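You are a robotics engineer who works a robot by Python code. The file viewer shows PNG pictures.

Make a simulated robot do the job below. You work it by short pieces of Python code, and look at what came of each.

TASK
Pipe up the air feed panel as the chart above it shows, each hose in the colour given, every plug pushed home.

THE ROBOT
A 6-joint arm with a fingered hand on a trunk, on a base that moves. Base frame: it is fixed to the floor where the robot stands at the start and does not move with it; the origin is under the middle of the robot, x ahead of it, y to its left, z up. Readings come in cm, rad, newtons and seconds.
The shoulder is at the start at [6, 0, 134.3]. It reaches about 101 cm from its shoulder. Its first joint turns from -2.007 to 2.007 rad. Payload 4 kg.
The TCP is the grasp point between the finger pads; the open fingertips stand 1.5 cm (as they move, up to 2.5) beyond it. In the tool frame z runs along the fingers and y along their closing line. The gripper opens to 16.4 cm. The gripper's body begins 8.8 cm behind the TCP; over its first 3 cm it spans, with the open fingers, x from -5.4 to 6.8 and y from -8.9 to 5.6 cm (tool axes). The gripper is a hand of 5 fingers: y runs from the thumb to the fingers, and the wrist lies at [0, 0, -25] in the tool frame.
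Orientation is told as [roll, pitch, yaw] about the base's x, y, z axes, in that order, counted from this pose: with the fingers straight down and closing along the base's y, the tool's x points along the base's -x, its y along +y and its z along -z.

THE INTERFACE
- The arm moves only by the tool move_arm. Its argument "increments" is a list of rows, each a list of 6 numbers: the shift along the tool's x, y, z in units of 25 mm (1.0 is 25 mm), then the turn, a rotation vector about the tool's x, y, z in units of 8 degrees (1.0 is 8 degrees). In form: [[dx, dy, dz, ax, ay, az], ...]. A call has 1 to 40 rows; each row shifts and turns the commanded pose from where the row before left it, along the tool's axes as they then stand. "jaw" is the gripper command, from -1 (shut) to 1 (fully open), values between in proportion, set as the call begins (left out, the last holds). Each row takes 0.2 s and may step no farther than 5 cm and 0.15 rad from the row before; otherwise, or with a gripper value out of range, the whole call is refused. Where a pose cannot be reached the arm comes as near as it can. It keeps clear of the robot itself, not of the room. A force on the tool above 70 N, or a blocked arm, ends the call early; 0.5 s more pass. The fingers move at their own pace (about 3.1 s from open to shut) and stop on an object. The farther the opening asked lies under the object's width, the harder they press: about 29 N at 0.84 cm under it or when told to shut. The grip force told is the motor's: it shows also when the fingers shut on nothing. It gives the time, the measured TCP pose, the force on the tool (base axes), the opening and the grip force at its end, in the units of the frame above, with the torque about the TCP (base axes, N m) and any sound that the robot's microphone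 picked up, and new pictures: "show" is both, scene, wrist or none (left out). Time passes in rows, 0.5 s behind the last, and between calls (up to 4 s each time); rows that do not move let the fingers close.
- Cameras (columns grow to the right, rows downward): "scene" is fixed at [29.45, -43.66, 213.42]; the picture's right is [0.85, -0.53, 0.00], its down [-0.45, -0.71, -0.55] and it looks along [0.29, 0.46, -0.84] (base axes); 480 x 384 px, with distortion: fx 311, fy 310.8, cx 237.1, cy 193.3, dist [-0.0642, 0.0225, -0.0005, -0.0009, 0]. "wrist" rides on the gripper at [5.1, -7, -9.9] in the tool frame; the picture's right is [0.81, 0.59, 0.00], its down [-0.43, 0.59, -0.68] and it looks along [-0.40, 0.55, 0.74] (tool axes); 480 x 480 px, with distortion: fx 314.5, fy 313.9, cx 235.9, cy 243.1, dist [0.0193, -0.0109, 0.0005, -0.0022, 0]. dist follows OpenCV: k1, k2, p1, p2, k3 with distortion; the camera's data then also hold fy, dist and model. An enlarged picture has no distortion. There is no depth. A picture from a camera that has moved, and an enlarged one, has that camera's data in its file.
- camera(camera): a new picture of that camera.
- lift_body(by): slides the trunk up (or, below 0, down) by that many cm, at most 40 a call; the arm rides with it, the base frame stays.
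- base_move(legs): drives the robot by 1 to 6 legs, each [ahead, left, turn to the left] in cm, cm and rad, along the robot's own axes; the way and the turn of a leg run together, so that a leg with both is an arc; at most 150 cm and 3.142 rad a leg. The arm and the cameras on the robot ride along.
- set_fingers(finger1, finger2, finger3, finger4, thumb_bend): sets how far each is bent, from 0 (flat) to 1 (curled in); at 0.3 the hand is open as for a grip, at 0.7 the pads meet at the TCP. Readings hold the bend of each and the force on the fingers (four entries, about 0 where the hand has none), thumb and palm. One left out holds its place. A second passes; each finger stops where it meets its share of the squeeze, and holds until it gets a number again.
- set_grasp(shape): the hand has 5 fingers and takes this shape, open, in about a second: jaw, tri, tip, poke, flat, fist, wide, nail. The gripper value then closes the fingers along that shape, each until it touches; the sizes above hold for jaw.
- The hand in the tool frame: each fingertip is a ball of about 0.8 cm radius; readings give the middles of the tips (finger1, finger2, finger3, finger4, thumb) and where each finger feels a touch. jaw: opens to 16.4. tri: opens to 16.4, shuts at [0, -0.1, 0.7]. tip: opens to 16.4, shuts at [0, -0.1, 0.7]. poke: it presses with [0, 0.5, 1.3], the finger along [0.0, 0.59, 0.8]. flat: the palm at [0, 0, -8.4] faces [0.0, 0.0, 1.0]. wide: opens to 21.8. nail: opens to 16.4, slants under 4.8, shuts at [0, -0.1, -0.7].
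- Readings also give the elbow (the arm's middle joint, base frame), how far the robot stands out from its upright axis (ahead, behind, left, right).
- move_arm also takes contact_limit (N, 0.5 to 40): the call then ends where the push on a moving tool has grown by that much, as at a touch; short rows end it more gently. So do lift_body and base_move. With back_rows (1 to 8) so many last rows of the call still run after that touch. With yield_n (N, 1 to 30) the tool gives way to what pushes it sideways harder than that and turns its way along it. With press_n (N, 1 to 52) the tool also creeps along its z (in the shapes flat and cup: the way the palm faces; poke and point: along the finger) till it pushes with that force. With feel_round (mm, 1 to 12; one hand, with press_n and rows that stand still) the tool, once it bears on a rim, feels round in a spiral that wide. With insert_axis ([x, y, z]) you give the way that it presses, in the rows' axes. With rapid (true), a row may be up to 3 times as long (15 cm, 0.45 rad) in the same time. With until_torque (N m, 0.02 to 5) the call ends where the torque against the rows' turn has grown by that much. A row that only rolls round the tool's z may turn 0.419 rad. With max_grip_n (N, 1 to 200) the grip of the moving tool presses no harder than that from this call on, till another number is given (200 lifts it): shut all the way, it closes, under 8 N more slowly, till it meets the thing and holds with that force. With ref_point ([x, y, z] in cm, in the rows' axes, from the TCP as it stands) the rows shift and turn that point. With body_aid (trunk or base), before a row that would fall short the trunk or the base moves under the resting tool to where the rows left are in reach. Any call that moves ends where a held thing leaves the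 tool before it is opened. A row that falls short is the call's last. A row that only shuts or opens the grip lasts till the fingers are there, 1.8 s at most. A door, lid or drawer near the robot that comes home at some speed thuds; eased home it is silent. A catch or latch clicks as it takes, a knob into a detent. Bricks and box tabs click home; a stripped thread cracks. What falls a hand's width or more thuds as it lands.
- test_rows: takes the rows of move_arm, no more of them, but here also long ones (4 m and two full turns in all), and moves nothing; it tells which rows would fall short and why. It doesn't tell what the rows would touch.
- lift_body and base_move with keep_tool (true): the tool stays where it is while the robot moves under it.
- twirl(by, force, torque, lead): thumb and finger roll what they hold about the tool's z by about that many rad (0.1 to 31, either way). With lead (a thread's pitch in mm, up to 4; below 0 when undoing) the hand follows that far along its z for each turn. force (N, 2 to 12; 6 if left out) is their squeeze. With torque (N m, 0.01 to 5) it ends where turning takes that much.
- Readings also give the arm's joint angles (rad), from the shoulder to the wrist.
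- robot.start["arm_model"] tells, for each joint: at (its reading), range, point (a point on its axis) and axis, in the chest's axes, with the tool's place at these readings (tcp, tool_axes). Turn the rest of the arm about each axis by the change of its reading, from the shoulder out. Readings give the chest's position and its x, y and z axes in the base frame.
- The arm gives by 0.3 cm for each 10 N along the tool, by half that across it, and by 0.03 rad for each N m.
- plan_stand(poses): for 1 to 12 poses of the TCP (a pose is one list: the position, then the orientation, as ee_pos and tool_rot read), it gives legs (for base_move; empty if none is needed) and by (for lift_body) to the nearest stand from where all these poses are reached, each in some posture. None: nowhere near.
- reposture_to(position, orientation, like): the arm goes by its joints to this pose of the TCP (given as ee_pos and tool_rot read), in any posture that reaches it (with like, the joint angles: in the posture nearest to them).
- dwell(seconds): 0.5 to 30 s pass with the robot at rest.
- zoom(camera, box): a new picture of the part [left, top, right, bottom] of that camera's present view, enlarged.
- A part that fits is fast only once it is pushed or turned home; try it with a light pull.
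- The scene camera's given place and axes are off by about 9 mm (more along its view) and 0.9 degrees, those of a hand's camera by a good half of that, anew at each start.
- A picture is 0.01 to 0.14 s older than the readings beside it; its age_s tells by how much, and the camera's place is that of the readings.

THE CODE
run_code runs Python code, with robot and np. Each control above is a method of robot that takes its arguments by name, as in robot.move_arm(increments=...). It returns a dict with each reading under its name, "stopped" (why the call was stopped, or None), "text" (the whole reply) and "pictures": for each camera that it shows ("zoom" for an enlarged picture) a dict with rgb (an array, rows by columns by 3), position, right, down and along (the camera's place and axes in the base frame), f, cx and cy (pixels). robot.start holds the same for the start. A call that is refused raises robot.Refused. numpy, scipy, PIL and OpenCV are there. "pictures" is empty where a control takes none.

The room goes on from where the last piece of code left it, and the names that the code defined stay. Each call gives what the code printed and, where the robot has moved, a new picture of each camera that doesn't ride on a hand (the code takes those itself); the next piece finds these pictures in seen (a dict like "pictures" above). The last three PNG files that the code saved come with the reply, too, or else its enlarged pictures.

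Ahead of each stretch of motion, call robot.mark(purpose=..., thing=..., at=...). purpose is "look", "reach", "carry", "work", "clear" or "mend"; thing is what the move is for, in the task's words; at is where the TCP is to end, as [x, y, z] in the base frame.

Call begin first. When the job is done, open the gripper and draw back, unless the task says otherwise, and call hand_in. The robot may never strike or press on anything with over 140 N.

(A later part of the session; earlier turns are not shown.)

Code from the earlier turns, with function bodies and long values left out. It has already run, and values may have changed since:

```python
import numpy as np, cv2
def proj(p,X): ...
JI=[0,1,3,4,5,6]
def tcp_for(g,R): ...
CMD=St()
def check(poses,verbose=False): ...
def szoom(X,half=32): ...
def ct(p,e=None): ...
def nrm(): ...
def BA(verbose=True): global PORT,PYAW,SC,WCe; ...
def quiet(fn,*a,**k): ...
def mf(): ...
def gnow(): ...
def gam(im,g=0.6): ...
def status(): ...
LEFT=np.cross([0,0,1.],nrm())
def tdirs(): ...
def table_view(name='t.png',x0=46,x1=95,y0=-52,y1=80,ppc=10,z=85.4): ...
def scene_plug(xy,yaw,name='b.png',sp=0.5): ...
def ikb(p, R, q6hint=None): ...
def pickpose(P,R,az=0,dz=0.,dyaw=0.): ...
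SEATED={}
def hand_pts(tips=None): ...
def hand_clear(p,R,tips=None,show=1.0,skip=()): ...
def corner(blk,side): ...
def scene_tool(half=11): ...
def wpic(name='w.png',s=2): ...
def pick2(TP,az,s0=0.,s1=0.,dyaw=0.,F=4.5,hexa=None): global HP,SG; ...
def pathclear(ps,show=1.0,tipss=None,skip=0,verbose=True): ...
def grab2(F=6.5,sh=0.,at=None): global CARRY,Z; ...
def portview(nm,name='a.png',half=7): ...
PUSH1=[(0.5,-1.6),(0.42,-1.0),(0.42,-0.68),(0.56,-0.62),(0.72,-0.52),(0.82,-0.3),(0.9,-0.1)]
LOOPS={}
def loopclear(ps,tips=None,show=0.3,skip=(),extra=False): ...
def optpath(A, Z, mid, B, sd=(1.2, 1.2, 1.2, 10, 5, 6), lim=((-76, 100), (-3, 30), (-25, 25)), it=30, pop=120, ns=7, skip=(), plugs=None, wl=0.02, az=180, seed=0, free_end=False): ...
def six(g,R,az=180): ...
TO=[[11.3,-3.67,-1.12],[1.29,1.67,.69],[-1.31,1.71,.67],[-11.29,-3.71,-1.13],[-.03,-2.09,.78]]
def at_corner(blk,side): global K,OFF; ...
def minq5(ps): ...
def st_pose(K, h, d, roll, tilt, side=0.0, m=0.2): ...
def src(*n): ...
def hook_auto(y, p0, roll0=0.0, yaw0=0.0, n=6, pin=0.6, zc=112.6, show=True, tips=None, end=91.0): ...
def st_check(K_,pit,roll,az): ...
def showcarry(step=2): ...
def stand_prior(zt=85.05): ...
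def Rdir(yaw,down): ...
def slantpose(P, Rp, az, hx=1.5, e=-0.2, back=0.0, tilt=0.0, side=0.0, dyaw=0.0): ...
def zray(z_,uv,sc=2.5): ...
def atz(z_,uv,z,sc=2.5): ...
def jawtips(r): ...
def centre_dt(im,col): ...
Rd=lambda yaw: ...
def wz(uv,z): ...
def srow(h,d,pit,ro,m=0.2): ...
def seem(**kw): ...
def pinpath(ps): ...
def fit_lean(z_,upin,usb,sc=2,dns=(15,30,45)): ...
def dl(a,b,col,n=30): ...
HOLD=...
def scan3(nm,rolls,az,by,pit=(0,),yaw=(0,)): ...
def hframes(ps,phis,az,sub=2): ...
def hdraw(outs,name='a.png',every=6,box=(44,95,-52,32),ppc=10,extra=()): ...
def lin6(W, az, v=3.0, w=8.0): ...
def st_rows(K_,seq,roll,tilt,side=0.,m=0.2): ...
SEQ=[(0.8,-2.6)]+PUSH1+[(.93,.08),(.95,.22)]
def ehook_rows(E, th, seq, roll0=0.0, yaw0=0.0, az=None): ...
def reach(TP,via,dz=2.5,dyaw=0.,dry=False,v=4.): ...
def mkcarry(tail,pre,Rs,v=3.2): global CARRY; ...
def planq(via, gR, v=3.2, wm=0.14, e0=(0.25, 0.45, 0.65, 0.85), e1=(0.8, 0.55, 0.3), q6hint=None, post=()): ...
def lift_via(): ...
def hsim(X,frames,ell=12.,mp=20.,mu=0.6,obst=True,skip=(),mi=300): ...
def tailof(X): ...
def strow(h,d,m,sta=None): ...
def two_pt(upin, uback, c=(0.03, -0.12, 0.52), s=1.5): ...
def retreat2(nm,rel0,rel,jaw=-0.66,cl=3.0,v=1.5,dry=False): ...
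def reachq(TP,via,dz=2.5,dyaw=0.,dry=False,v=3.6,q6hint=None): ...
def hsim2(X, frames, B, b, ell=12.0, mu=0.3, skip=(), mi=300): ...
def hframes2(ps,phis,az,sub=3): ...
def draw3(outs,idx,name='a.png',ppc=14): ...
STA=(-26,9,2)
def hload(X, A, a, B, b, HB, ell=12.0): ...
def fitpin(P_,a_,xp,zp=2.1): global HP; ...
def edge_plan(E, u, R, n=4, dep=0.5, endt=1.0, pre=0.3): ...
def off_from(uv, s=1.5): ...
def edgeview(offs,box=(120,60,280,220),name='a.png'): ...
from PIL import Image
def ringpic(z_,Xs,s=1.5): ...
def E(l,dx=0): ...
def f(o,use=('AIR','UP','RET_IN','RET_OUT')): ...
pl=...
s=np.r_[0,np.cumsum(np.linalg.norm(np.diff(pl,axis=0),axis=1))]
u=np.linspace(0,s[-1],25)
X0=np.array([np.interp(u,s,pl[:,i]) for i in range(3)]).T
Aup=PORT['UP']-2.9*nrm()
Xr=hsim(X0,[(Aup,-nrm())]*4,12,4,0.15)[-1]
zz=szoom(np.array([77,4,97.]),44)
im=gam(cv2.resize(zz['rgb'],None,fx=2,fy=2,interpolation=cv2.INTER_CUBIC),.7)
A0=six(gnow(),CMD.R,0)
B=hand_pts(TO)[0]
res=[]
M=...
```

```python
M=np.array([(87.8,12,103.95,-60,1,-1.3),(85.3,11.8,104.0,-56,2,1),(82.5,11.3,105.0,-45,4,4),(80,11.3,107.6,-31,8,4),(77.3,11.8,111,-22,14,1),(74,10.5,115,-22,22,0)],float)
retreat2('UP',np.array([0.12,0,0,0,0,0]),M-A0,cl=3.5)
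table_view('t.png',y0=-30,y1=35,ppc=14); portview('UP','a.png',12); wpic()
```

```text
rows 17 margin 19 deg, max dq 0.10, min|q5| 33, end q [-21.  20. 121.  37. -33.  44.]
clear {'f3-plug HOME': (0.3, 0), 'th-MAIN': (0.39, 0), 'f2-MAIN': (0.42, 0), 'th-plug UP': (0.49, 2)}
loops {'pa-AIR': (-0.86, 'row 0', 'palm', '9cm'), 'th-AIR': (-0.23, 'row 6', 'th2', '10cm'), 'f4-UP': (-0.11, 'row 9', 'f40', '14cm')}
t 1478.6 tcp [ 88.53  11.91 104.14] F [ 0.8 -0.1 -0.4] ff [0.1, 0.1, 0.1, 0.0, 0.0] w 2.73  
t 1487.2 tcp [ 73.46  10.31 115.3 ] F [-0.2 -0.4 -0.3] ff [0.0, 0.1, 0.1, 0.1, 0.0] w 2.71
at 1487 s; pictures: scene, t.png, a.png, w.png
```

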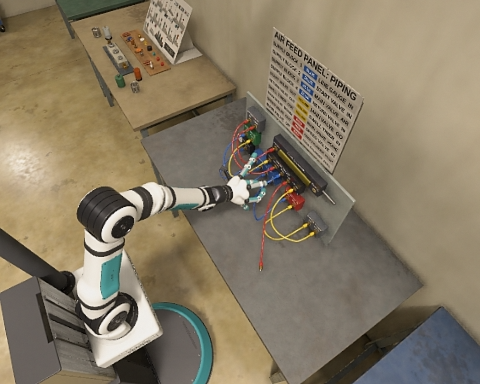

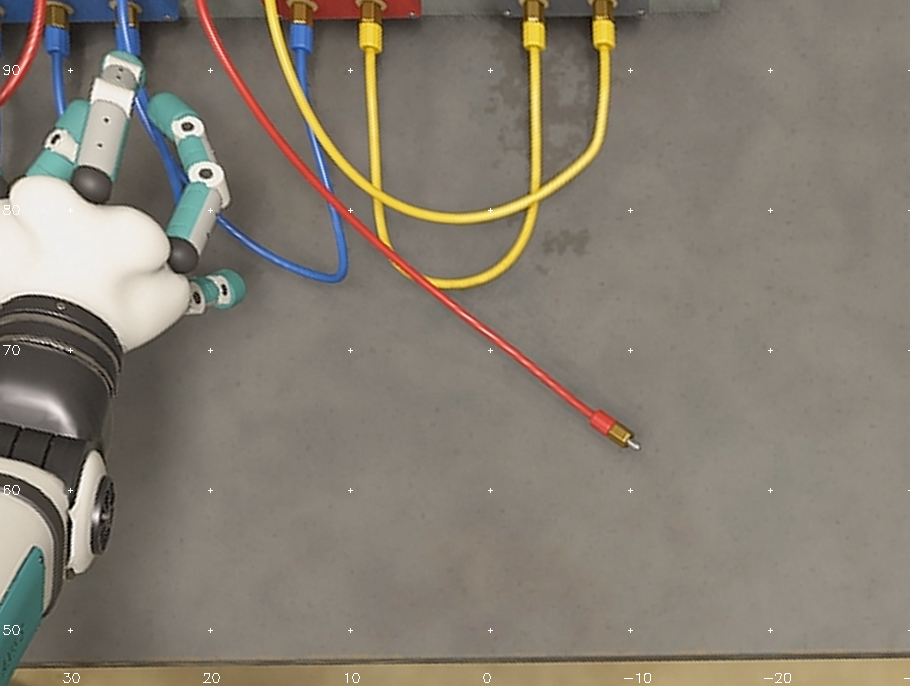

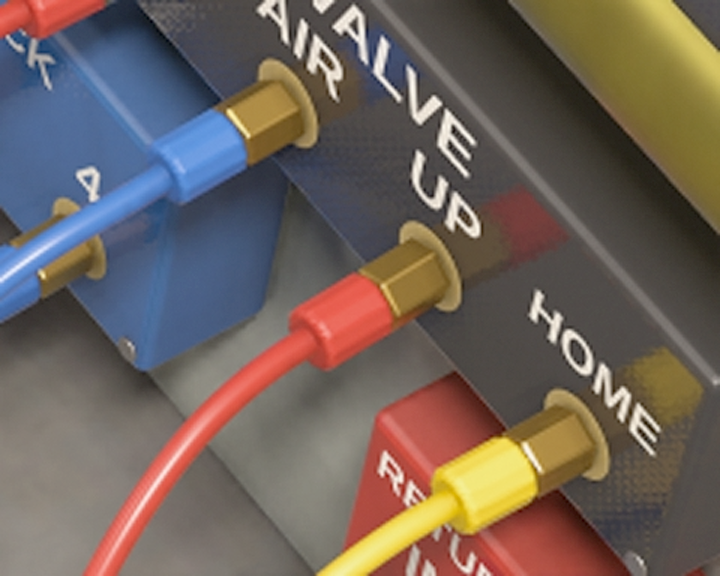

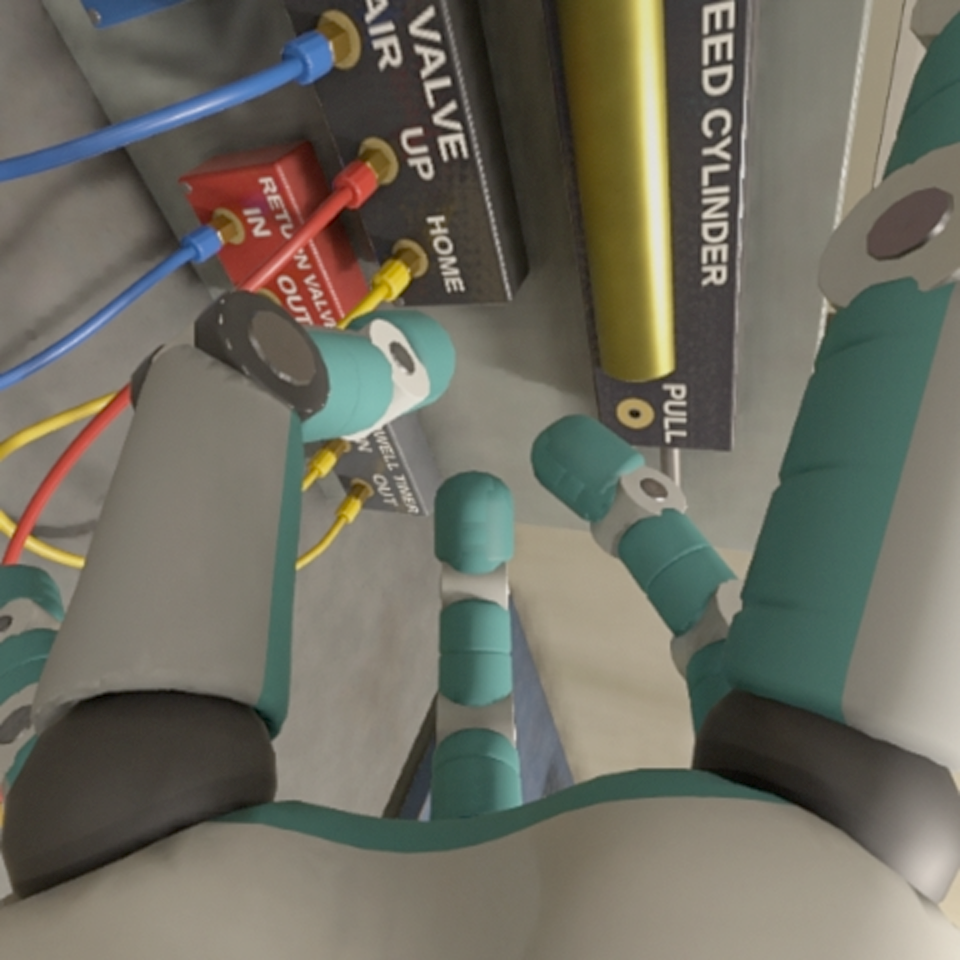

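```python
import dis
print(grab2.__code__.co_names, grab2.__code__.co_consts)
print(SEQ, STA if 'STA' in globals() else None); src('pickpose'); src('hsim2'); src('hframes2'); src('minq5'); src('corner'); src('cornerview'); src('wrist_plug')
AZ=180; NM='PULL'; OFF=np.array([-0.03,-0.05,0.1])
TP=scene_plug((63.6,-9.9),235)
pl=np.array([(87.6,11.9,104),(83,11.3,102.1),(79.6,10.1,98.6),(76.3,7.8,94.3),(73,4.5,90.5),(70,0.5,87.8),(67.3,-4,86.2),(65.3,-7.5,85.7),(63.3,-10.3,85.7)])
s=np.r_[0,np.cumsum(np.linalg.norm(np.diff(pl,axis=0),axis=1))]; u=np.linspace(0,s[-1],25); XH=np.array([np.interp(u,s,pl[:,i]) for i in range(3)]).T; LOOPS[('UP',None)]=XH[:19]
reachq(TP,[((69,4,113),0.3,0.3),((65.5,-5,103),0.72,0.75)],dry=True)
```

```text
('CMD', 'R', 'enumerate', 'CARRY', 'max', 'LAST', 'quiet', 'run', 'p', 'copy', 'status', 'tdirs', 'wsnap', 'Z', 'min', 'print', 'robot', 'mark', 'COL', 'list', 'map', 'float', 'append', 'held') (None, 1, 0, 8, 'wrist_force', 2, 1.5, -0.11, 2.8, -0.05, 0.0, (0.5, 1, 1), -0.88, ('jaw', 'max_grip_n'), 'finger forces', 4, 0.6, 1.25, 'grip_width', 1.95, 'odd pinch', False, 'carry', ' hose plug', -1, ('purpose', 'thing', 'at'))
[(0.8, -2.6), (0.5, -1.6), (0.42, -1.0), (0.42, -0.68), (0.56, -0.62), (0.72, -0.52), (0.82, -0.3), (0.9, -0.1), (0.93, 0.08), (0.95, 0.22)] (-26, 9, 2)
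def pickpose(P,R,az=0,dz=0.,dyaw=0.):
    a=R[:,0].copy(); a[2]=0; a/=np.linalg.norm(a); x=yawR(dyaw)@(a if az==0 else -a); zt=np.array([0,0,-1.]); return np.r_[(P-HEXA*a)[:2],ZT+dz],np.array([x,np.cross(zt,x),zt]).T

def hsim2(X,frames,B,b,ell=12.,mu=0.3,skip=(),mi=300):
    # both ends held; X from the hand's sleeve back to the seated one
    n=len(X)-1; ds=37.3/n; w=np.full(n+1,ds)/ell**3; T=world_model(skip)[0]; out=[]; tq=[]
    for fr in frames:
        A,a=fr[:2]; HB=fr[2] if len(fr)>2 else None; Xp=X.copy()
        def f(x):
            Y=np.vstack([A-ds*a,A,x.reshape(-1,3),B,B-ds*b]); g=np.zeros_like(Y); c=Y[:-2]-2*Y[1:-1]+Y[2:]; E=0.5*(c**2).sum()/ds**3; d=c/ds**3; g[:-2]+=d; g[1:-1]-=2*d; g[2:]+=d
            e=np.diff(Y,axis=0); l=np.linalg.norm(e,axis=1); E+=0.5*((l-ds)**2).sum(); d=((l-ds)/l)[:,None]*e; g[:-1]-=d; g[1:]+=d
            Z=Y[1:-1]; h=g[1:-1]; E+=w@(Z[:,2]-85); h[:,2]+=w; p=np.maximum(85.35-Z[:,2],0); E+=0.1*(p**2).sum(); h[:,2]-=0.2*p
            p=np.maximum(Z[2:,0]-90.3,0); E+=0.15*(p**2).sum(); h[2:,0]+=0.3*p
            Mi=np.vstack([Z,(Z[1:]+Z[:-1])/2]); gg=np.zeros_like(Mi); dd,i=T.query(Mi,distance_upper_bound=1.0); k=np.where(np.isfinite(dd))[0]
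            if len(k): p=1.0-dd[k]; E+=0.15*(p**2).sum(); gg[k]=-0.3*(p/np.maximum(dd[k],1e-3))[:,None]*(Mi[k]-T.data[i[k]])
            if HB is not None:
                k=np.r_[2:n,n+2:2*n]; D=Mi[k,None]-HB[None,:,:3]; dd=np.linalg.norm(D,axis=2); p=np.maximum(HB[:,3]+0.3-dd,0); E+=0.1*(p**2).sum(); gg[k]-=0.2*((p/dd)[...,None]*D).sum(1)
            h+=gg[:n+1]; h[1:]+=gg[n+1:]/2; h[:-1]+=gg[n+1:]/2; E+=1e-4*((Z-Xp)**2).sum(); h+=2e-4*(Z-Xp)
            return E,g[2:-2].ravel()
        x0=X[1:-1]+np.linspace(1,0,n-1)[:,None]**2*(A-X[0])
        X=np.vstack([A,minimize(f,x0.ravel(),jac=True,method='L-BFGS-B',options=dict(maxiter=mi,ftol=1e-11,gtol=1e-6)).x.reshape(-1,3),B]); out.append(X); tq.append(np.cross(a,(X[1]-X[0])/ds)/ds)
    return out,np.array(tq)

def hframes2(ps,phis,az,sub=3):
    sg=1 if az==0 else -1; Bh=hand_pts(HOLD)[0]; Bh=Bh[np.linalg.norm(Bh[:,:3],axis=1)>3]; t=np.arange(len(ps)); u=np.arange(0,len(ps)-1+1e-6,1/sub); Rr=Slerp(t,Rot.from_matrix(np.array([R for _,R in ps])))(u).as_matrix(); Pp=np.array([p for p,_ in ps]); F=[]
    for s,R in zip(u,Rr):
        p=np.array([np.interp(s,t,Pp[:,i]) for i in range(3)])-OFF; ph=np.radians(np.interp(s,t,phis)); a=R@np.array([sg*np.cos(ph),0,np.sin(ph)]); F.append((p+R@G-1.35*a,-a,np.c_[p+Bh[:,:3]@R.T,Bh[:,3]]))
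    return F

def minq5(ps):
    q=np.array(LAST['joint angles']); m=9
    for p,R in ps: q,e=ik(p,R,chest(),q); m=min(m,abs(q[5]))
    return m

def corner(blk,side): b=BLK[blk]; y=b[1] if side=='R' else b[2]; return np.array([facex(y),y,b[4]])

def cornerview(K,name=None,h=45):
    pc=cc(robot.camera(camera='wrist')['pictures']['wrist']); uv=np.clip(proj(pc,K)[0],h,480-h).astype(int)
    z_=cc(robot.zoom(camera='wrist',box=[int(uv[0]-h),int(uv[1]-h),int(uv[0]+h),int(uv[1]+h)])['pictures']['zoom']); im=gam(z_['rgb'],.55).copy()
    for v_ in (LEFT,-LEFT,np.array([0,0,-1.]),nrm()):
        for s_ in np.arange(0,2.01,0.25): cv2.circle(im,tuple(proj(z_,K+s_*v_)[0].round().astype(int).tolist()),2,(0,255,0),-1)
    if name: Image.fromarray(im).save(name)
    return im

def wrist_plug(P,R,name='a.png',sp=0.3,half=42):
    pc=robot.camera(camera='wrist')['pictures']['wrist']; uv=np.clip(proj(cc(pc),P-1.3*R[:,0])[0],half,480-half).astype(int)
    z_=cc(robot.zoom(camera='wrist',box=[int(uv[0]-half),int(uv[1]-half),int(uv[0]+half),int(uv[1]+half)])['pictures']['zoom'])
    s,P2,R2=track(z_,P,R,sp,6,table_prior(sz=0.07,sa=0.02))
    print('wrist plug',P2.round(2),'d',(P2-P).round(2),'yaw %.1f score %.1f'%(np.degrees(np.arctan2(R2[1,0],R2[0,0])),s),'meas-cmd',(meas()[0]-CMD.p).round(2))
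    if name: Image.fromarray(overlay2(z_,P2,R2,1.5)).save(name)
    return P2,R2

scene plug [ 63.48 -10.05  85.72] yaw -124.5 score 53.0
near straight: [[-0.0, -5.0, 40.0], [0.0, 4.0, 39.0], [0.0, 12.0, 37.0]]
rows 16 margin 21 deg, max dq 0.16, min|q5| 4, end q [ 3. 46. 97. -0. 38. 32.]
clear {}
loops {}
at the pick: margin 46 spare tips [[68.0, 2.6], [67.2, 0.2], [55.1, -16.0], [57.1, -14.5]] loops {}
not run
at 1487 s; pictures: b.png
```

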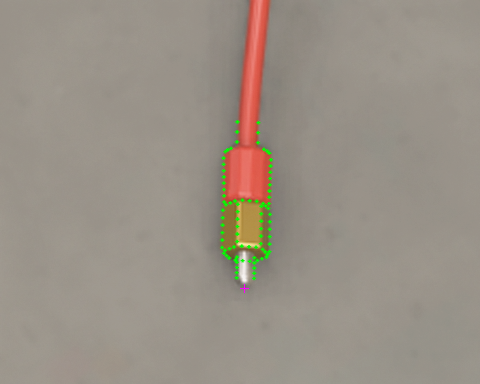

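```python
TP=reachq(TP,[((69,4,113),0.3,0.3),((65.5,-5,103),0.72,0.75)])
```

```text
near straight: [[-0.0, -5.0, 40.0], [0.0, 4.0, 39.0], [0.0, 12.0, 37.0]]
rows 16 margin 21 deg, max dq 0.16, min|q5| 4, end q [ 3. 46. 97. -0. 38. 32.]
clear {}
loops {}
at the pick: margin 46 spare tips [[68.0, 2.6], [67.2, 0.2], [55.1, -16.0], [57.1, -14.5]] loops {}
t 1490.8 tcp [64.58 -8.81 89.  ] F [-0.6 -1.5  0.2] ff [0.0, 0.0, 0.1, 0.1, 0.0] w 2.7  
wrist plug [63.37 -9.95 85.7 ] d [-0.11  0.1  -0.02] yaw -124.8 score 32.1 meas-cmd [-0.06  0.05  0.06]
at 1491 s; pictures: scene, a.png
```

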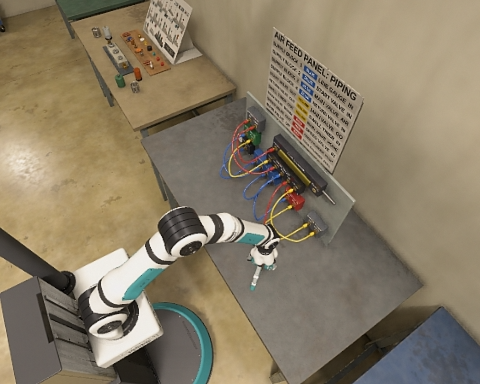

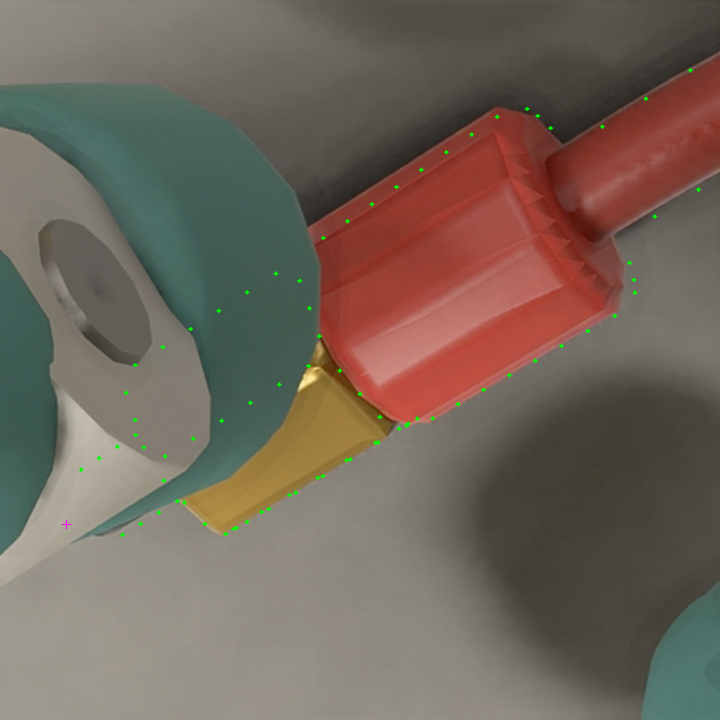

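```python
SG=-1; STA=(47,10,3); OFFS=np.array([0.01,0.1,0.15]); K=corner('CYL','R')+OFFS
LOOPS.pop(('UP',None),None)
pre,Rs=st_pose(K,0.8,-2.6,*STA,0.0); print(pre.round(2),np.degrees(ikb(tcp_for(pre,Rs),Rs)[0][JI]).round(0))
g0,Rp0=pickpose(*TP,180,0.); keep=(CMD.p.copy(),CMD.R.copy())
def hose_az(X,p,R):
    Y=(X-(p-OFF))@R; r=np.hypot(Y[:,0],Y[:,1]); i=np.argmax(r>4.6); return int(np.degrees(np.arctan2(Y[i,1],Y[i,0]))),round(float(Y[i,2]),1)
outs=[]; CAND=[]
try:
    CMD.p,CMD.R=tcp_for(g0,Rp0),Rp0; lv=lift_via(); print([v[0].round(1) for v in lv])
    for via in ([((70,-6,104),0.75,0.7),((78,-5,115),0.95,0.95)],[((69,-4,104),0.75,0.9),((76,-3,114),0.95,1.3)]):
        ps=planq(lv+via,(pre,Rs)); CAND.append(ps); check(ps); print('minq5 %.1f'%np.degrees(minq5(ps))); pathclear(ps,1.0,(HOLD,),skip=4); loopclear(ps,HOLD,1.0)
        pp=[(CMD.p,CMD.R)]+ps; F=hframes2(pp,np.zeros(len(pp)),180,3)
        X=XH[::-1]; s=np.r_[0,np.cumsum(np.linalg.norm(np.diff(X,axis=0),axis=1))]; u=np.linspace(2.9,s[-1],25); X=np.array([np.interp(u,s,X[:,i]) for i in range(3)]).T
        out,tq=hsim2(X,F,Aup,-nrm()); outs.append(out)
        print([hose_az(out[3*i],*pp[i]) for i in range(0,len(pp),2)]); print([(pp[i][1].T@tq[3*i]).round(2).tolist() for i in range(0,len(pp),3)])
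finally: CMD.p,CMD.R=keep
n=min(map(len,outs)); draw3(outs,list(range(0,n,6))+[-1])
```

```text
[ 88.3   -5.25 120.59] [  2.  32. 101. -13. -35. -33.]
[array([64.3, -8.6, 87.5]), array([64.9, -7.8, 90.9]), array([65.3, -7.1, 92.9]), array([65.7, -6.6, 94.9])]
near straight: [[-0.0, 13.0, 25.0], [-0.0, 4.0, 21.0], [0.0, -5.0, 17.0]]
rows 22 margin 16 deg, max dq 0.17, min|q5| 4, end q [  2.  32. 101. -13. -35. -33.]
minq5 4.2
clear {}
loops {}
[(-2, 0.2), (-3, 0.7), (-5, 1.1), (-7, 1.3), (-8, 1.3), (-9, 1.2), (-11, 0.9), (-9, 0.5), (-8, -0.1), (-7, -0.4), (-7, -0.6), (-7, -0.8)]
[[-0.0, 0.02, -0.01], [0.0, -0.03, -0.02], [-0.0, -0.06, -0.05], [0.0, -0.05, -0.07], [-0.0, -0.02, -0.09], [0.0, 0.04, -0.06], [-0.0, 0.08, -0.05], [0.0, 0.1, -0.04]]
near straight: [[-0.0, 13.0, 25.0], [-0.0, 4.0, 21.0], [0.0, -5.0, 17.0]]
rows 25 margin 15 deg, max dq 0.17, min|q5| 4, end q [  2.  32. 101. -13. -35. -33.]
minq5 4.4
clear {}
loops {}
[(-2, 0.2), (-3, 0.7), (-5, 1.1), (-7, 1.3), (-8, 1.3), (-8, 1.2), (-7, 1.2), (-7, 1.1), (-7, 0.8), (-7, 0.4), (-8, -0.1), (-8, -0.4), (-7, -0.6)]
[[-0.0, 0.02, -0.01], [-0.0, -0.03, -0.02], [0.0, -0.06, -0.05], [0.0, -0.05, -0.07], [0.0, -0.04, -0.06], [-0.0, -0.02, -0.06], [0.0, 0.03, -0.05], [-0.0, 0.07, -0.06], [-0.0, 0.09, -0.04]]
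at 1491 s; pictures: a.png
```

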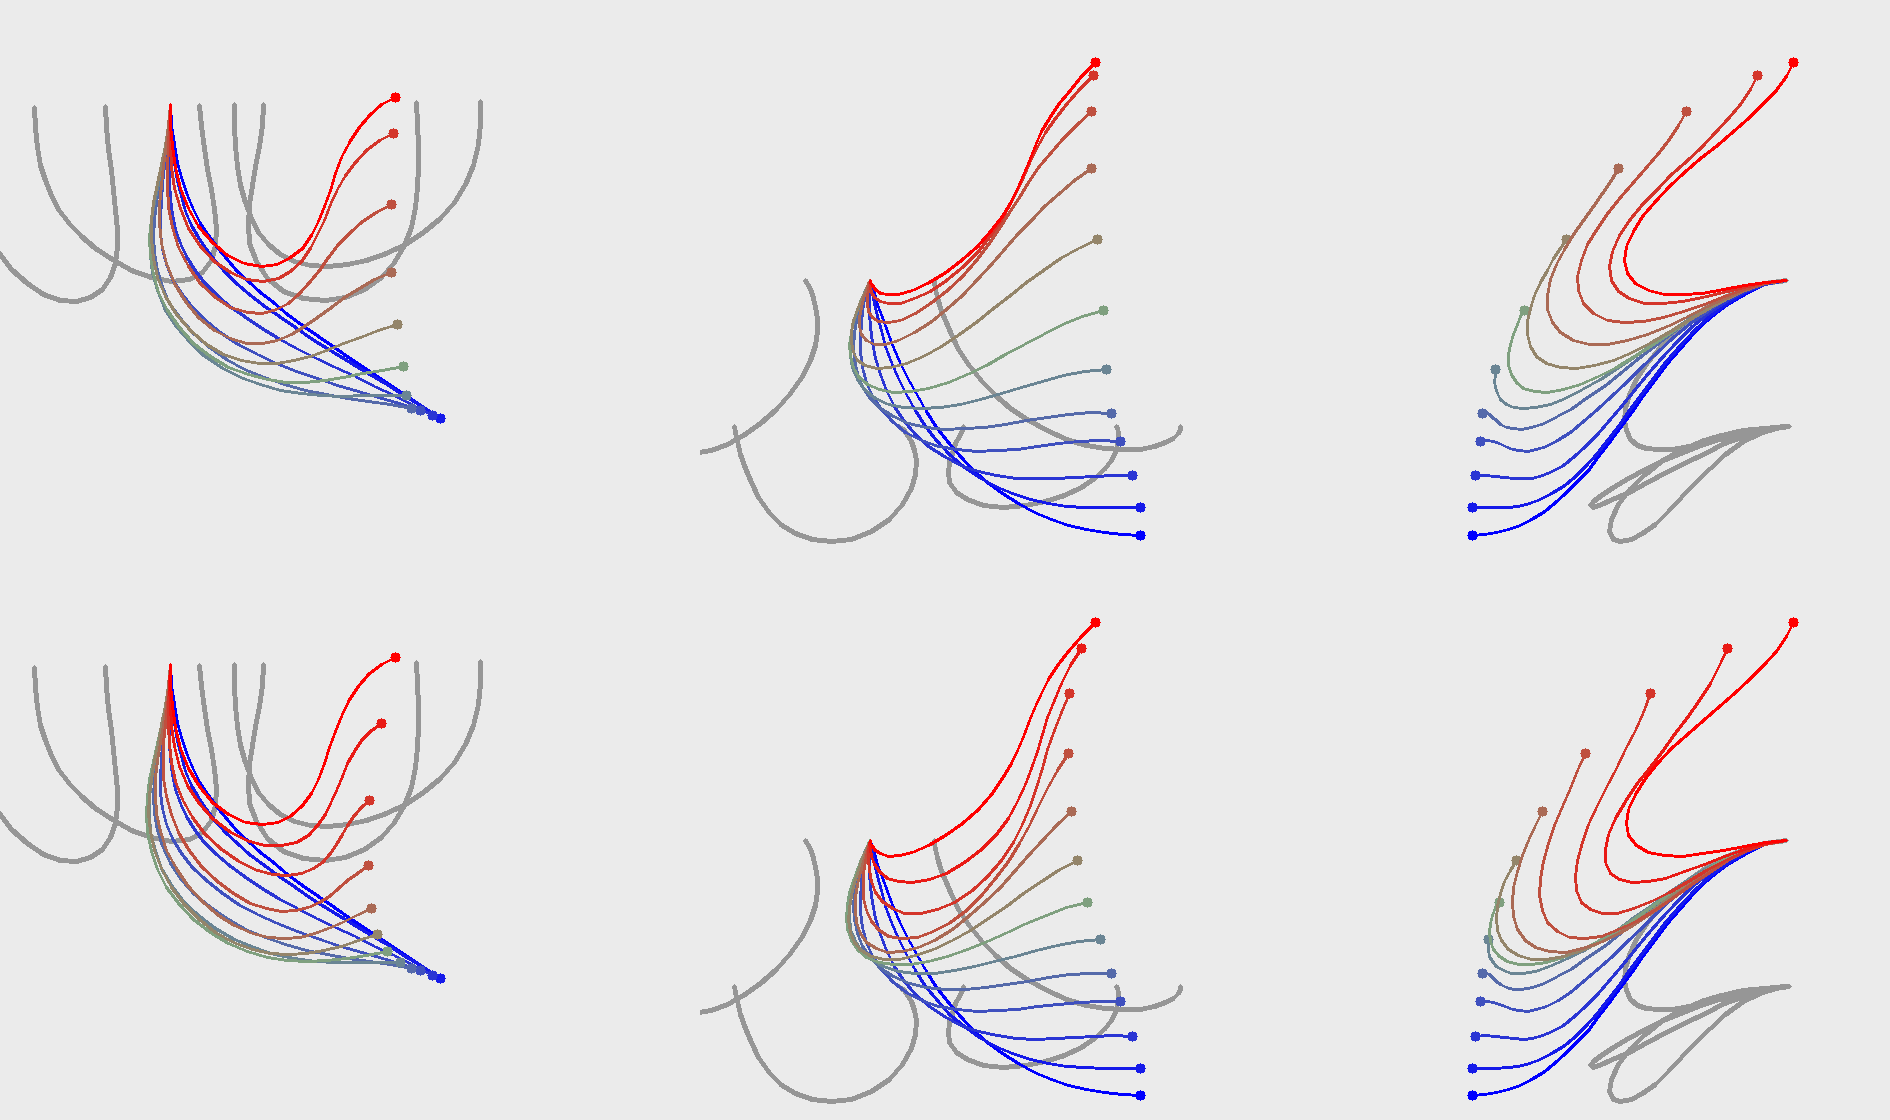

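```python
def hose_az(X,p,R,r0=8.9):
    Y=(X-(p-OFF))@R; t=np.linspace(0,24,240); Y=np.array([np.interp(t,np.arange(25),Y[:,i]) for i in range(3)]).T; r=np.hypot(Y[:,0],Y[:,1]); i=np.argmax(r>r0); return int(np.degrees(np.arctan2(Y[i,1],Y[i,0]))),round(float(Y[i,2]),1)
def variants(lv0):
    return [[(g,a,b) for (g,a,_),b in zip(lv0,sh)]+via for sh,via in (
      ((0,0.1,0.2,0.32),[((69,-4,104),0.75,0.9),((76,-3,114),0.95,1.3)]),
      ((0.02,0.25,0.5,0.75),[((69,-4,104),0.75,1.25),((77,-3.5,114),0.95,1.35)]),
      ((0.02,0.22,0.42,0.62),[((70,-5,104),0.75,1.05),((78,-4.5,114),0.95,1.2)]))]
outs=[]
try:
    CMD.p,CMD.R=tcp_for(g0,Rp0),Rp0
    for via in variants(lift_via()):
        ps=planq(via,(pre,Rs)); check(ps); print('minq5 %.1f'%np.degrees(minq5(ps))); pathclear(ps,1.0,(HOLD,),skip=4); loopclear(ps,HOLD,1.0)
        pp=[(CMD.p,CMD.R)]+ps; F=hframes2(pp,np.zeros(len(pp)),180,3)
        out,tq=hsim2(X,F,Aup,-nrm()); outs.append(out)
        print([hose_az(out[3*i],*pp[i]) for i in range(0,len(pp),2)]); print([(pp[i][1].T@tq[3*i]).round(2)[1:].tolist() for i in range(0,len(pp),2)])
finally: CMD.p,CMD.R=keep
```

```text
near straight: [[-0.0, 13.0, 25.0], [-0.0, 4.0, 21.0], [0.0, -5.0, 17.0]]
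rows 25 margin 15 deg, max dq 0.17, min|q5| 4, end q [  2.  32. 101. -13. -35. -33.]
minq5 4.4
clear {}
loops {}
[(-2, -0.5), (-3, 0.4), (-5, 1.4), (-8, 2.0), (-9, 2.0), (-8, 2.0), (-7, 2.0), (-7, 1.9), (-7, 1.3), (-7, 0.3), (-10, -0.8), (-10, -1.7), (-10, -2.4)]
[[0.02, -0.01], [-0.01, -0.01], [-0.05, -0.03], [-0.06, -0.05], [-0.05, -0.06], [-0.04, -0.06], [-0.04, -0.06], [-0.03, -0.06], [-0.01, -0.05], [0.03, -0.05], [0.06, -0.06], [0.08, -0.05], [0.09, -0.04]]
near straight: [[-0.0, 9.0, 9.0], [-0.0, 3.0, 3.0], [0.0, -4.0, -4.0]]
rows 26 margin 15 deg, max dq 0.13, min|q5| 3, end q [  2.  32. 101. -13. -35. -33.]
minq5 2.8
clear {}
loops {}
[(-2, -0.5), (-2, 0.2), (-2, 0.9), (-1, 1.5), (1, 1.7), (5, 1.9), (8, 2.3), (9, 2.7), (5, 2.7), (-2, 1.3), (-7, -0.1), (-10, -1.1), (-10, -2.3), (-10, -2.7)]
[[0.02, -0.01], [-0.0, -0.01], [-0.03, -0.01], [-0.05, -0.02], [-0.05, -0.0], [-0.05, 0.01], [-0.06, 0.02], [-0.06, 0.02], [-0.05, 0.01], [-0.01, -0.03], [0.04, -0.05], [0.07, -0.06], [0.09, -0.05], [0.1, -0.04]]
near straight: [[-0.0, 10.0, 14.0], [-0.0, 3.0, 8.0], [0.0, -4.0, 2.0]]
rows 24 margin 16 deg, max dq 0.14, min|q5| 3, end q [  2.  32. 101. -13. -35. -33.]
minq5 3.5
clear {}
loops {}
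[(-2, -0.5), (-2, 0.4), (-2, 1.2), (-2, 1.7), (0, 1.9), (2, 2.1), (1, 2.3), (-1, 2.1), (-7, 1.0), (-10, -0.2), (-10, -1.4), (-10, -2.3), (-10, -2.7)]
[[0.02, -0.01], [-0.01, -0.01], [-0.04, -0.02], [-0.05, -0.02], [-0.05, -0.02], [-0.05, -0.01], [-0.05, -0.01], [-0.04, -0.03], [-0.0, -0.05], [0.04, -0.07], [0.08, -0.06], [0.09, -0.04], [0.1, -0.04]]
at 1491 s; pictures: none, as the robot has not moved
```

```python
TP=(TP[0]+np.array([-0.0,0.02,0]),TP[1])
pick2(TP,180)
lv=[(g,a,b) for (g,a,_),b in zip(lift_via(),(0.02,0.22,0.42,0.62))]
best=None
for a1 in (0.73,0.75,0.77):
  for a4 in (0.48,0.5,0.52):
    l2=lv[:3]+[(lv[3][0],a4,lv[3][2])]
    ps=quiet(planq,l2+[((70,-5,104),a1,1.1),((78,-4.3,114),0.95,1.28)],(pre,Rs)); m=np.degrees(minq5(ps))
    if best is None or m>best[0]: best=(m,ps)
CARRY=best[1]; print(best[0]); check(CARRY); pathclear(CARRY,1.0,(HOLD,),skip=4); loopclear(CARRY,HOLD,1.0)
zz=robot.zoom(camera='wrist',box=[150,130,330,310])['pictures']['zoom']; Image.fromarray(gam(cv2.resize(zz['rgb'],None,fx=1.5,fy=1.5),.6)).save('a.png')
```

```text
touch at 85.88 [0.1, 1.5, 1.1, 0.1, 0.7, 0.1] [0.2, -0.1, 3.7]     f2 [1.25 1.75 0.7 ]>[-0.02 -0.2   0.94] | f3 [-1.32  1.78  0.63]>[ 0.25 -0.07  0.98] | th [-0.05 -2.09  0.71]>[ 0.04 -0.09  0.94]
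3.0993902840988152
rows 25 margin 15 deg, max dq 0.15, min|q5| 3, end q [  2.  32. 101. -13. -35. -33.]
clear {}
loops {}
at 1492 s; pictures: scene, a.png
```

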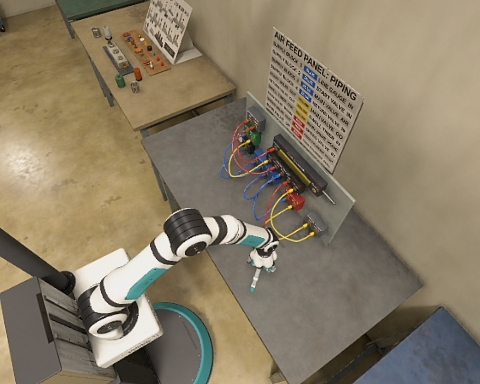

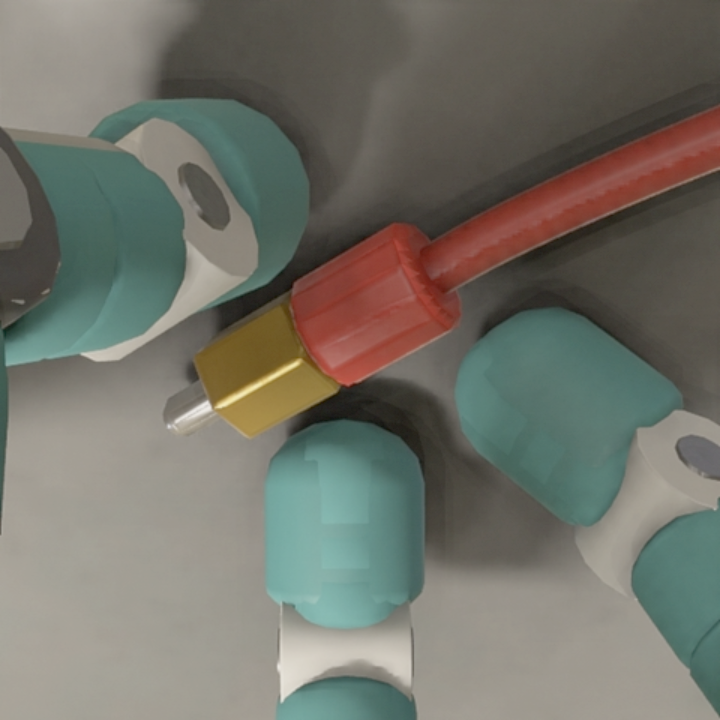

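```python
r=grab2(); print(r); status(); tdirs()
if np.linalg.norm(gnow()-pre)<1:
    at_corner('CYL','R')
wpic()
```

```text
t 1492.9 tcp [64.47 -8.69 86.5 ] F [ 0.3 -0.2  2.8] ff [0.0, 2.2, 2.7, 0.0, 5.5] w 1.62  
    f2 [0.8  1.05 0.49]>[-0.03 -0.53  0.01] | f3 [-0.77  1.14  0.62]>[ 0.   -0.66 -0.06] | th [ 0.   -1.39  0.58]>[0.03 0.51 0.12]
t 1498.4 tcp [ 87.7   -5.18 120.83] F [ 0.7  0.3 -0.6] ff [0.0, 2.8, 2.9, 0.0, 5.3] w 1.52  
    f2 [0.83 1.07 0.62]>[-0.16 -0.56  0.03] | f3 [-0.73  1.07  0.57]>[ 0.03 -0.6   0.03] | th [ 0.   -1.39  0.58]>[0.06 0.62 0.  ]
True
t 1498.4 tcp [ 87.7   -5.18 120.83] F [ 0.7  0.3 -0.6] ff [0.0, 2.8, 2.9, 0.0, 5.3] w 1.52  
    f2 [0.83 1.07 0.62]>[-0.16 -0.56  0.03] | f3 [-0.73  1.07  0.57]>[ 0.03 -0.6   0.03] | th [ 0.   -1.39  0.58]>[0.06 0.62 0.  ]
PULL [-0.04 -0.12  0.25] 96% => off [-0.03 -0.12  0.25] sd [0.14 0.06 0.04]
scores [66.5, 66.4] sreg [0.03 0.01] P [-1.63 -0.21  0.92] a [-1.     0.03  -0.007] phi -0.4 e 0.35 hexahead 1.65 | f2(n-0.32 d1.39 F2.8) f3(n-0.36 d1.36 F2.9) th(n-0.35 d1.18 F5.3)
at 1498 s; pictures: scene, a.png, b.png, w.png
```

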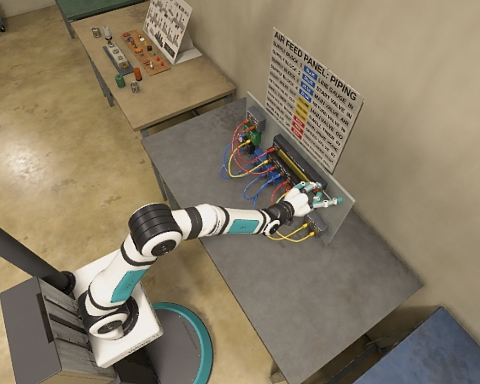

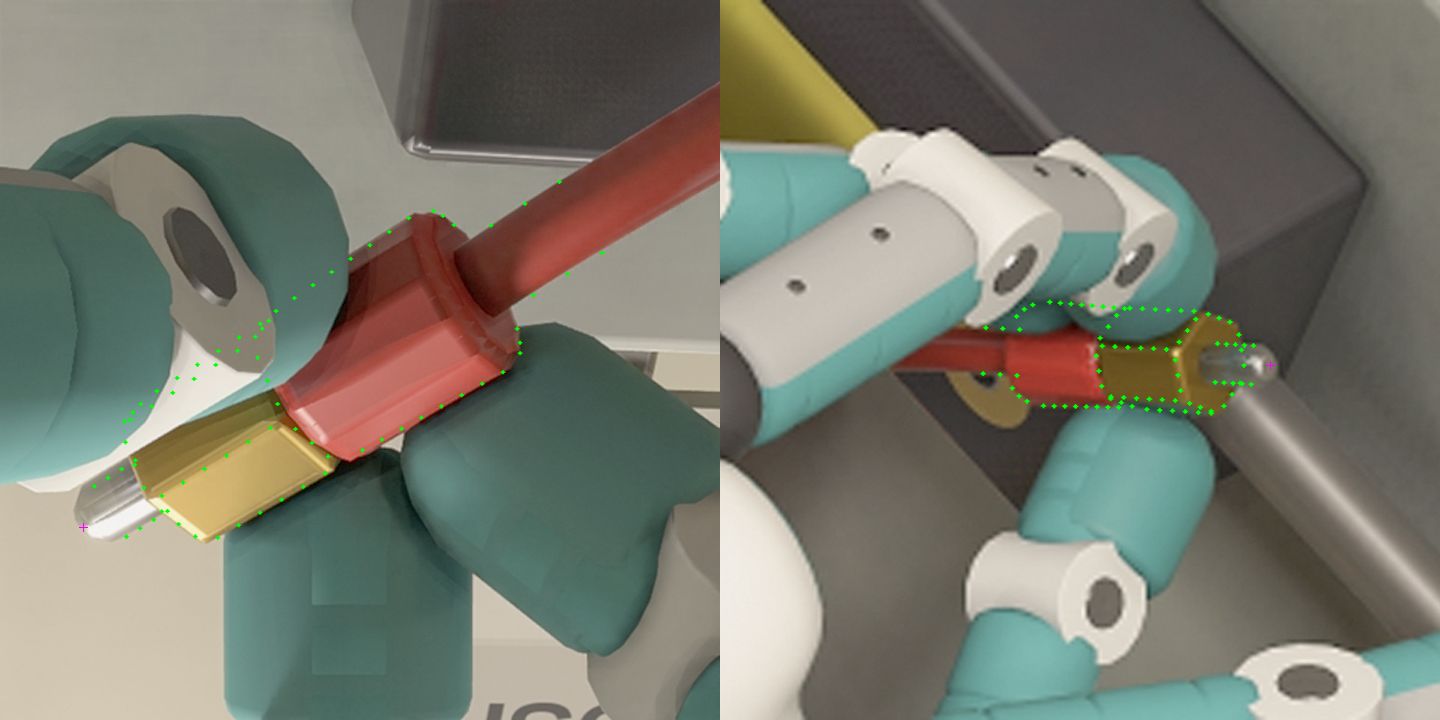

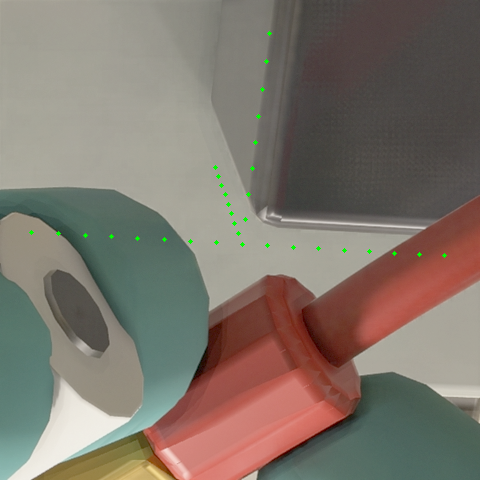

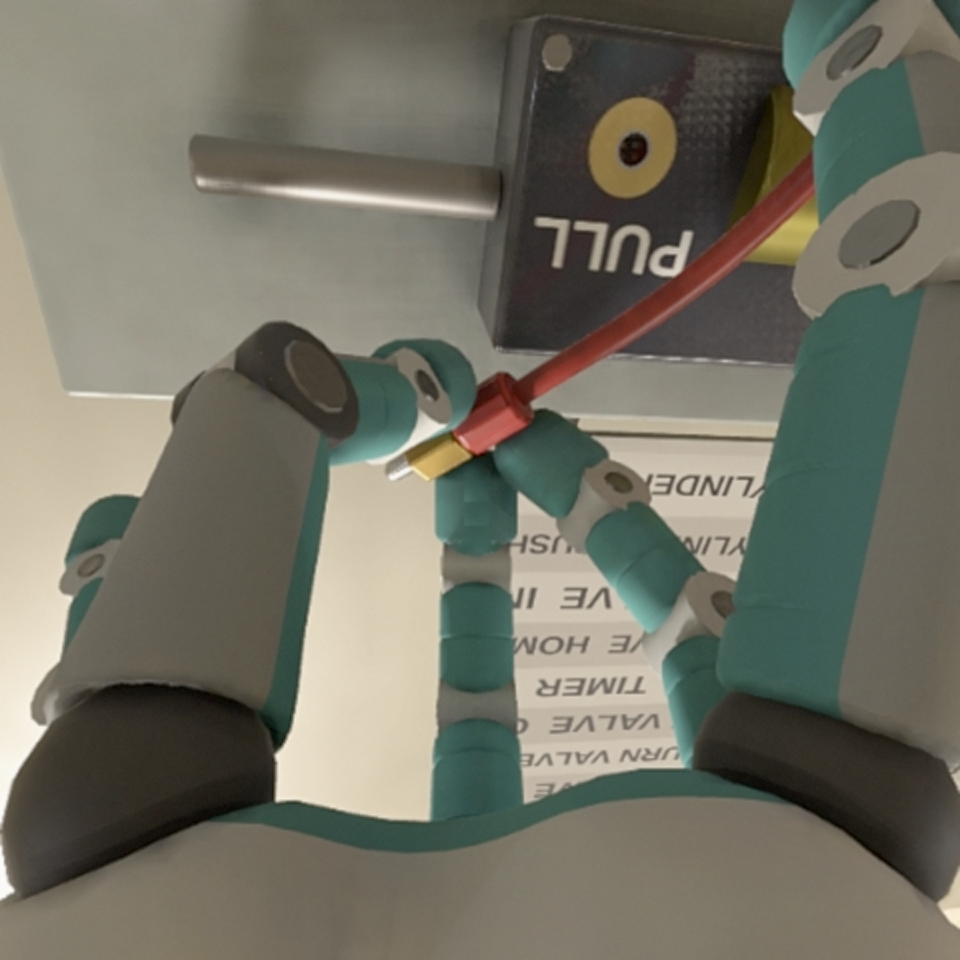

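```python
def edgepic(z_,Kt,s,Rw):
    im=gam(cv2.resize(z_['rgb'],None,fx=s,fy=s,interpolation=cv2.INTER_CUBIC),.55).copy()
    for v_,L_ in ((LEFT,6),(np.array([0,0,-1.]),6.9),(nrm(),2.95)):
        for s_ in np.arange(0,L_+.01,0.25): cv2.circle(im,tuple(((proj(z_,Kt+s_*(Rw@v_))[0]+.5)*s-.5).round().astype(int).tolist()),1,(0,255,0),-1)
    X=Kt+Rw@(PORT['PULL']-corner('CYL','R')); t=np.linspace(0,2*np.pi,24,endpoint=False)
    for u in proj(z_,X+0.95*(np.outer(np.cos(t),Rw@LEFT)+np.outer(np.sin(t),Rw@[0,0,1.]))): cv2.circle(im,tuple(((u+.5)*s-.5).round().astype(int).tolist()),1,(255,0,255),-1)
    return im
zw=ct(robot.zoom(camera='wrist',box=[225,25,405,205])['pictures']['zoom']); zs=scene_tool(12)
def both(K_): Kt=CMD.R.T@(K_-CMD.p); Image.fromarray(np.hstack([edgepic(zw,Kt,1.8,CMD.R.T),edgepic(zs,Kt,2.25,CMD.R.T)[:864,:1000]])).save('a.png')
print(K,OFF); both(K)
```

```text
[ 90.665  -4.621 119.747] [-0.029 -0.121  0.247]
at 1498 s; pictures: a.png
```

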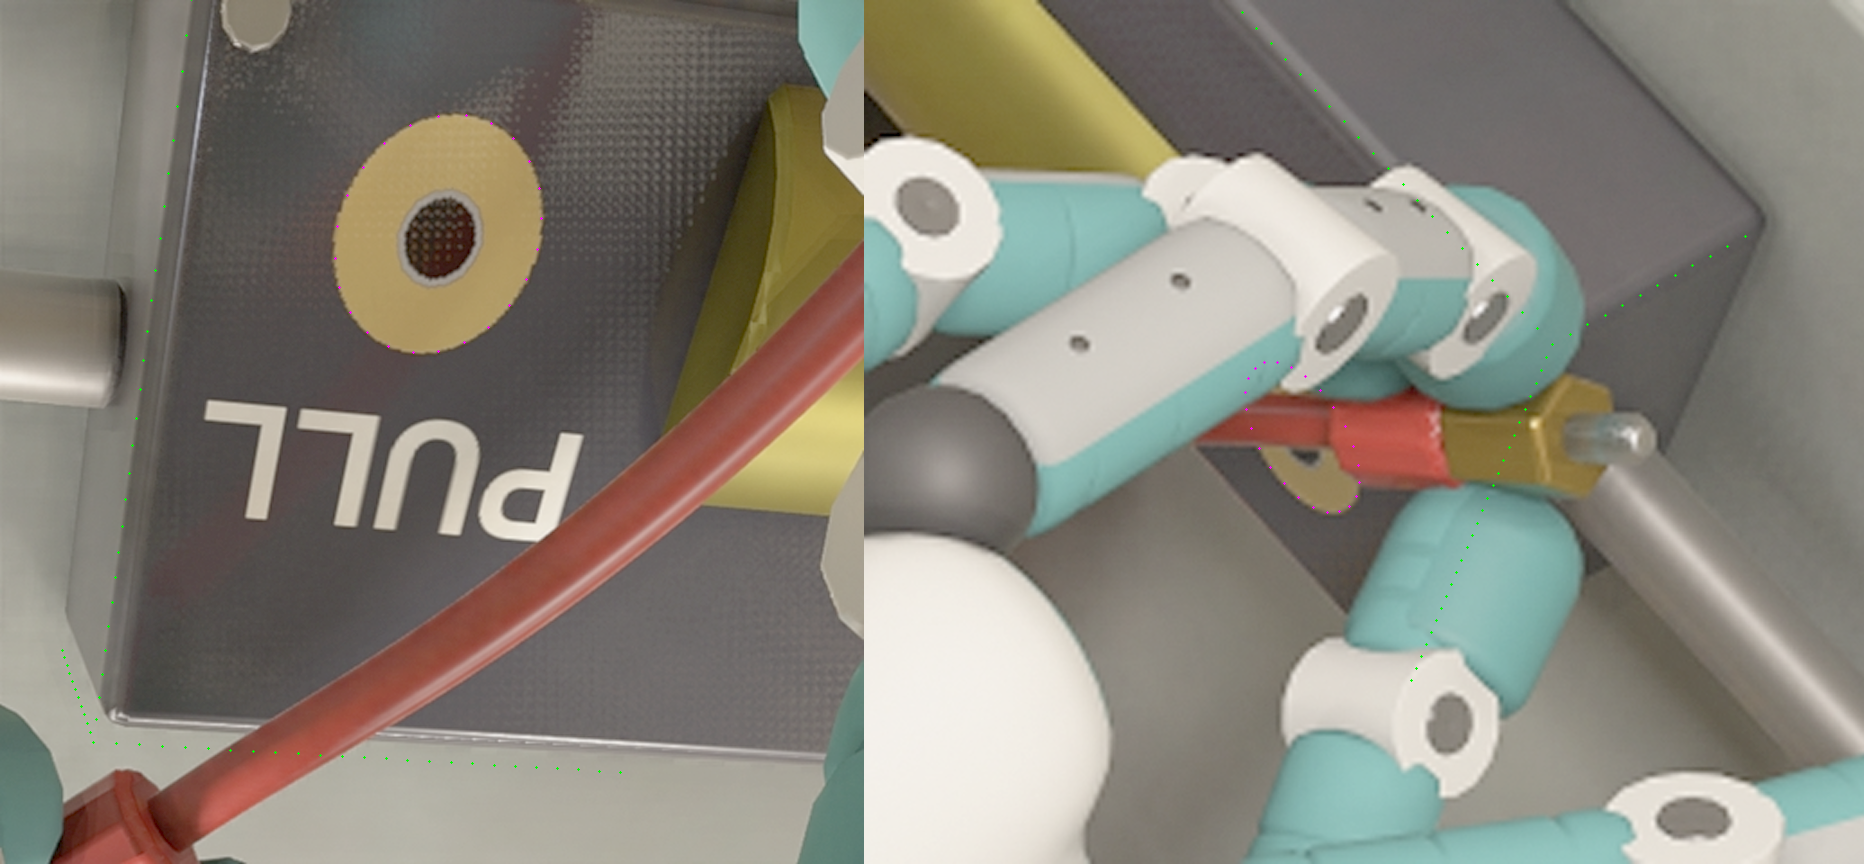

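```python
K2=K+np.array([0.08,0.1,-0.12]); both(K2)
for h,d in SEQ[1:]+[(0.98,0.03),(1.03,0.16),(1.04,0.29)]:
    g,R=st_pose(K2,h,d,*STA,0.0); print((h,d),hand_clear(tcp_for(g,R)-(K2-corner('CYL','R')),R,None,0.5))
print(PUSH1)
```

```text
(0.5, -1.6) {}
(0.42, -1.0) {'f2-CYL': 0.46}
(0.42, -0.68) {'f2-CYL': 0.2}
(0.56, -0.62) {'f2-CYL': 0.21}
(0.72, -0.52) {'f2-CYL': 0.22}
(0.82, -0.3) {'f2-CYL': 0.17}
(0.9, -0.1) {'f2-CYL': 0.17}
(0.93, 0.08) {'f2-CYL': 0.16}
(0.95, 0.22) {'f2-CYL': 0.15, 'f4-PLATE': 0.47}
(0.98, 0.03) {'f2-CYL': 0.2}
(1.03, 0.16) {'f2-CYL': 0.22}
(1.04, 0.29) {'f2-CYL': 0.2, 'f4-PLATE': 0.39}
[(0.5, -1.6), (0.42, -1.0), (0.42, -0.68), (0.56, -0.62), (0.72, -0.52), (0.82, -0.3), (0.9, -0.1)]
at 1498 s; pictures: a.png
```

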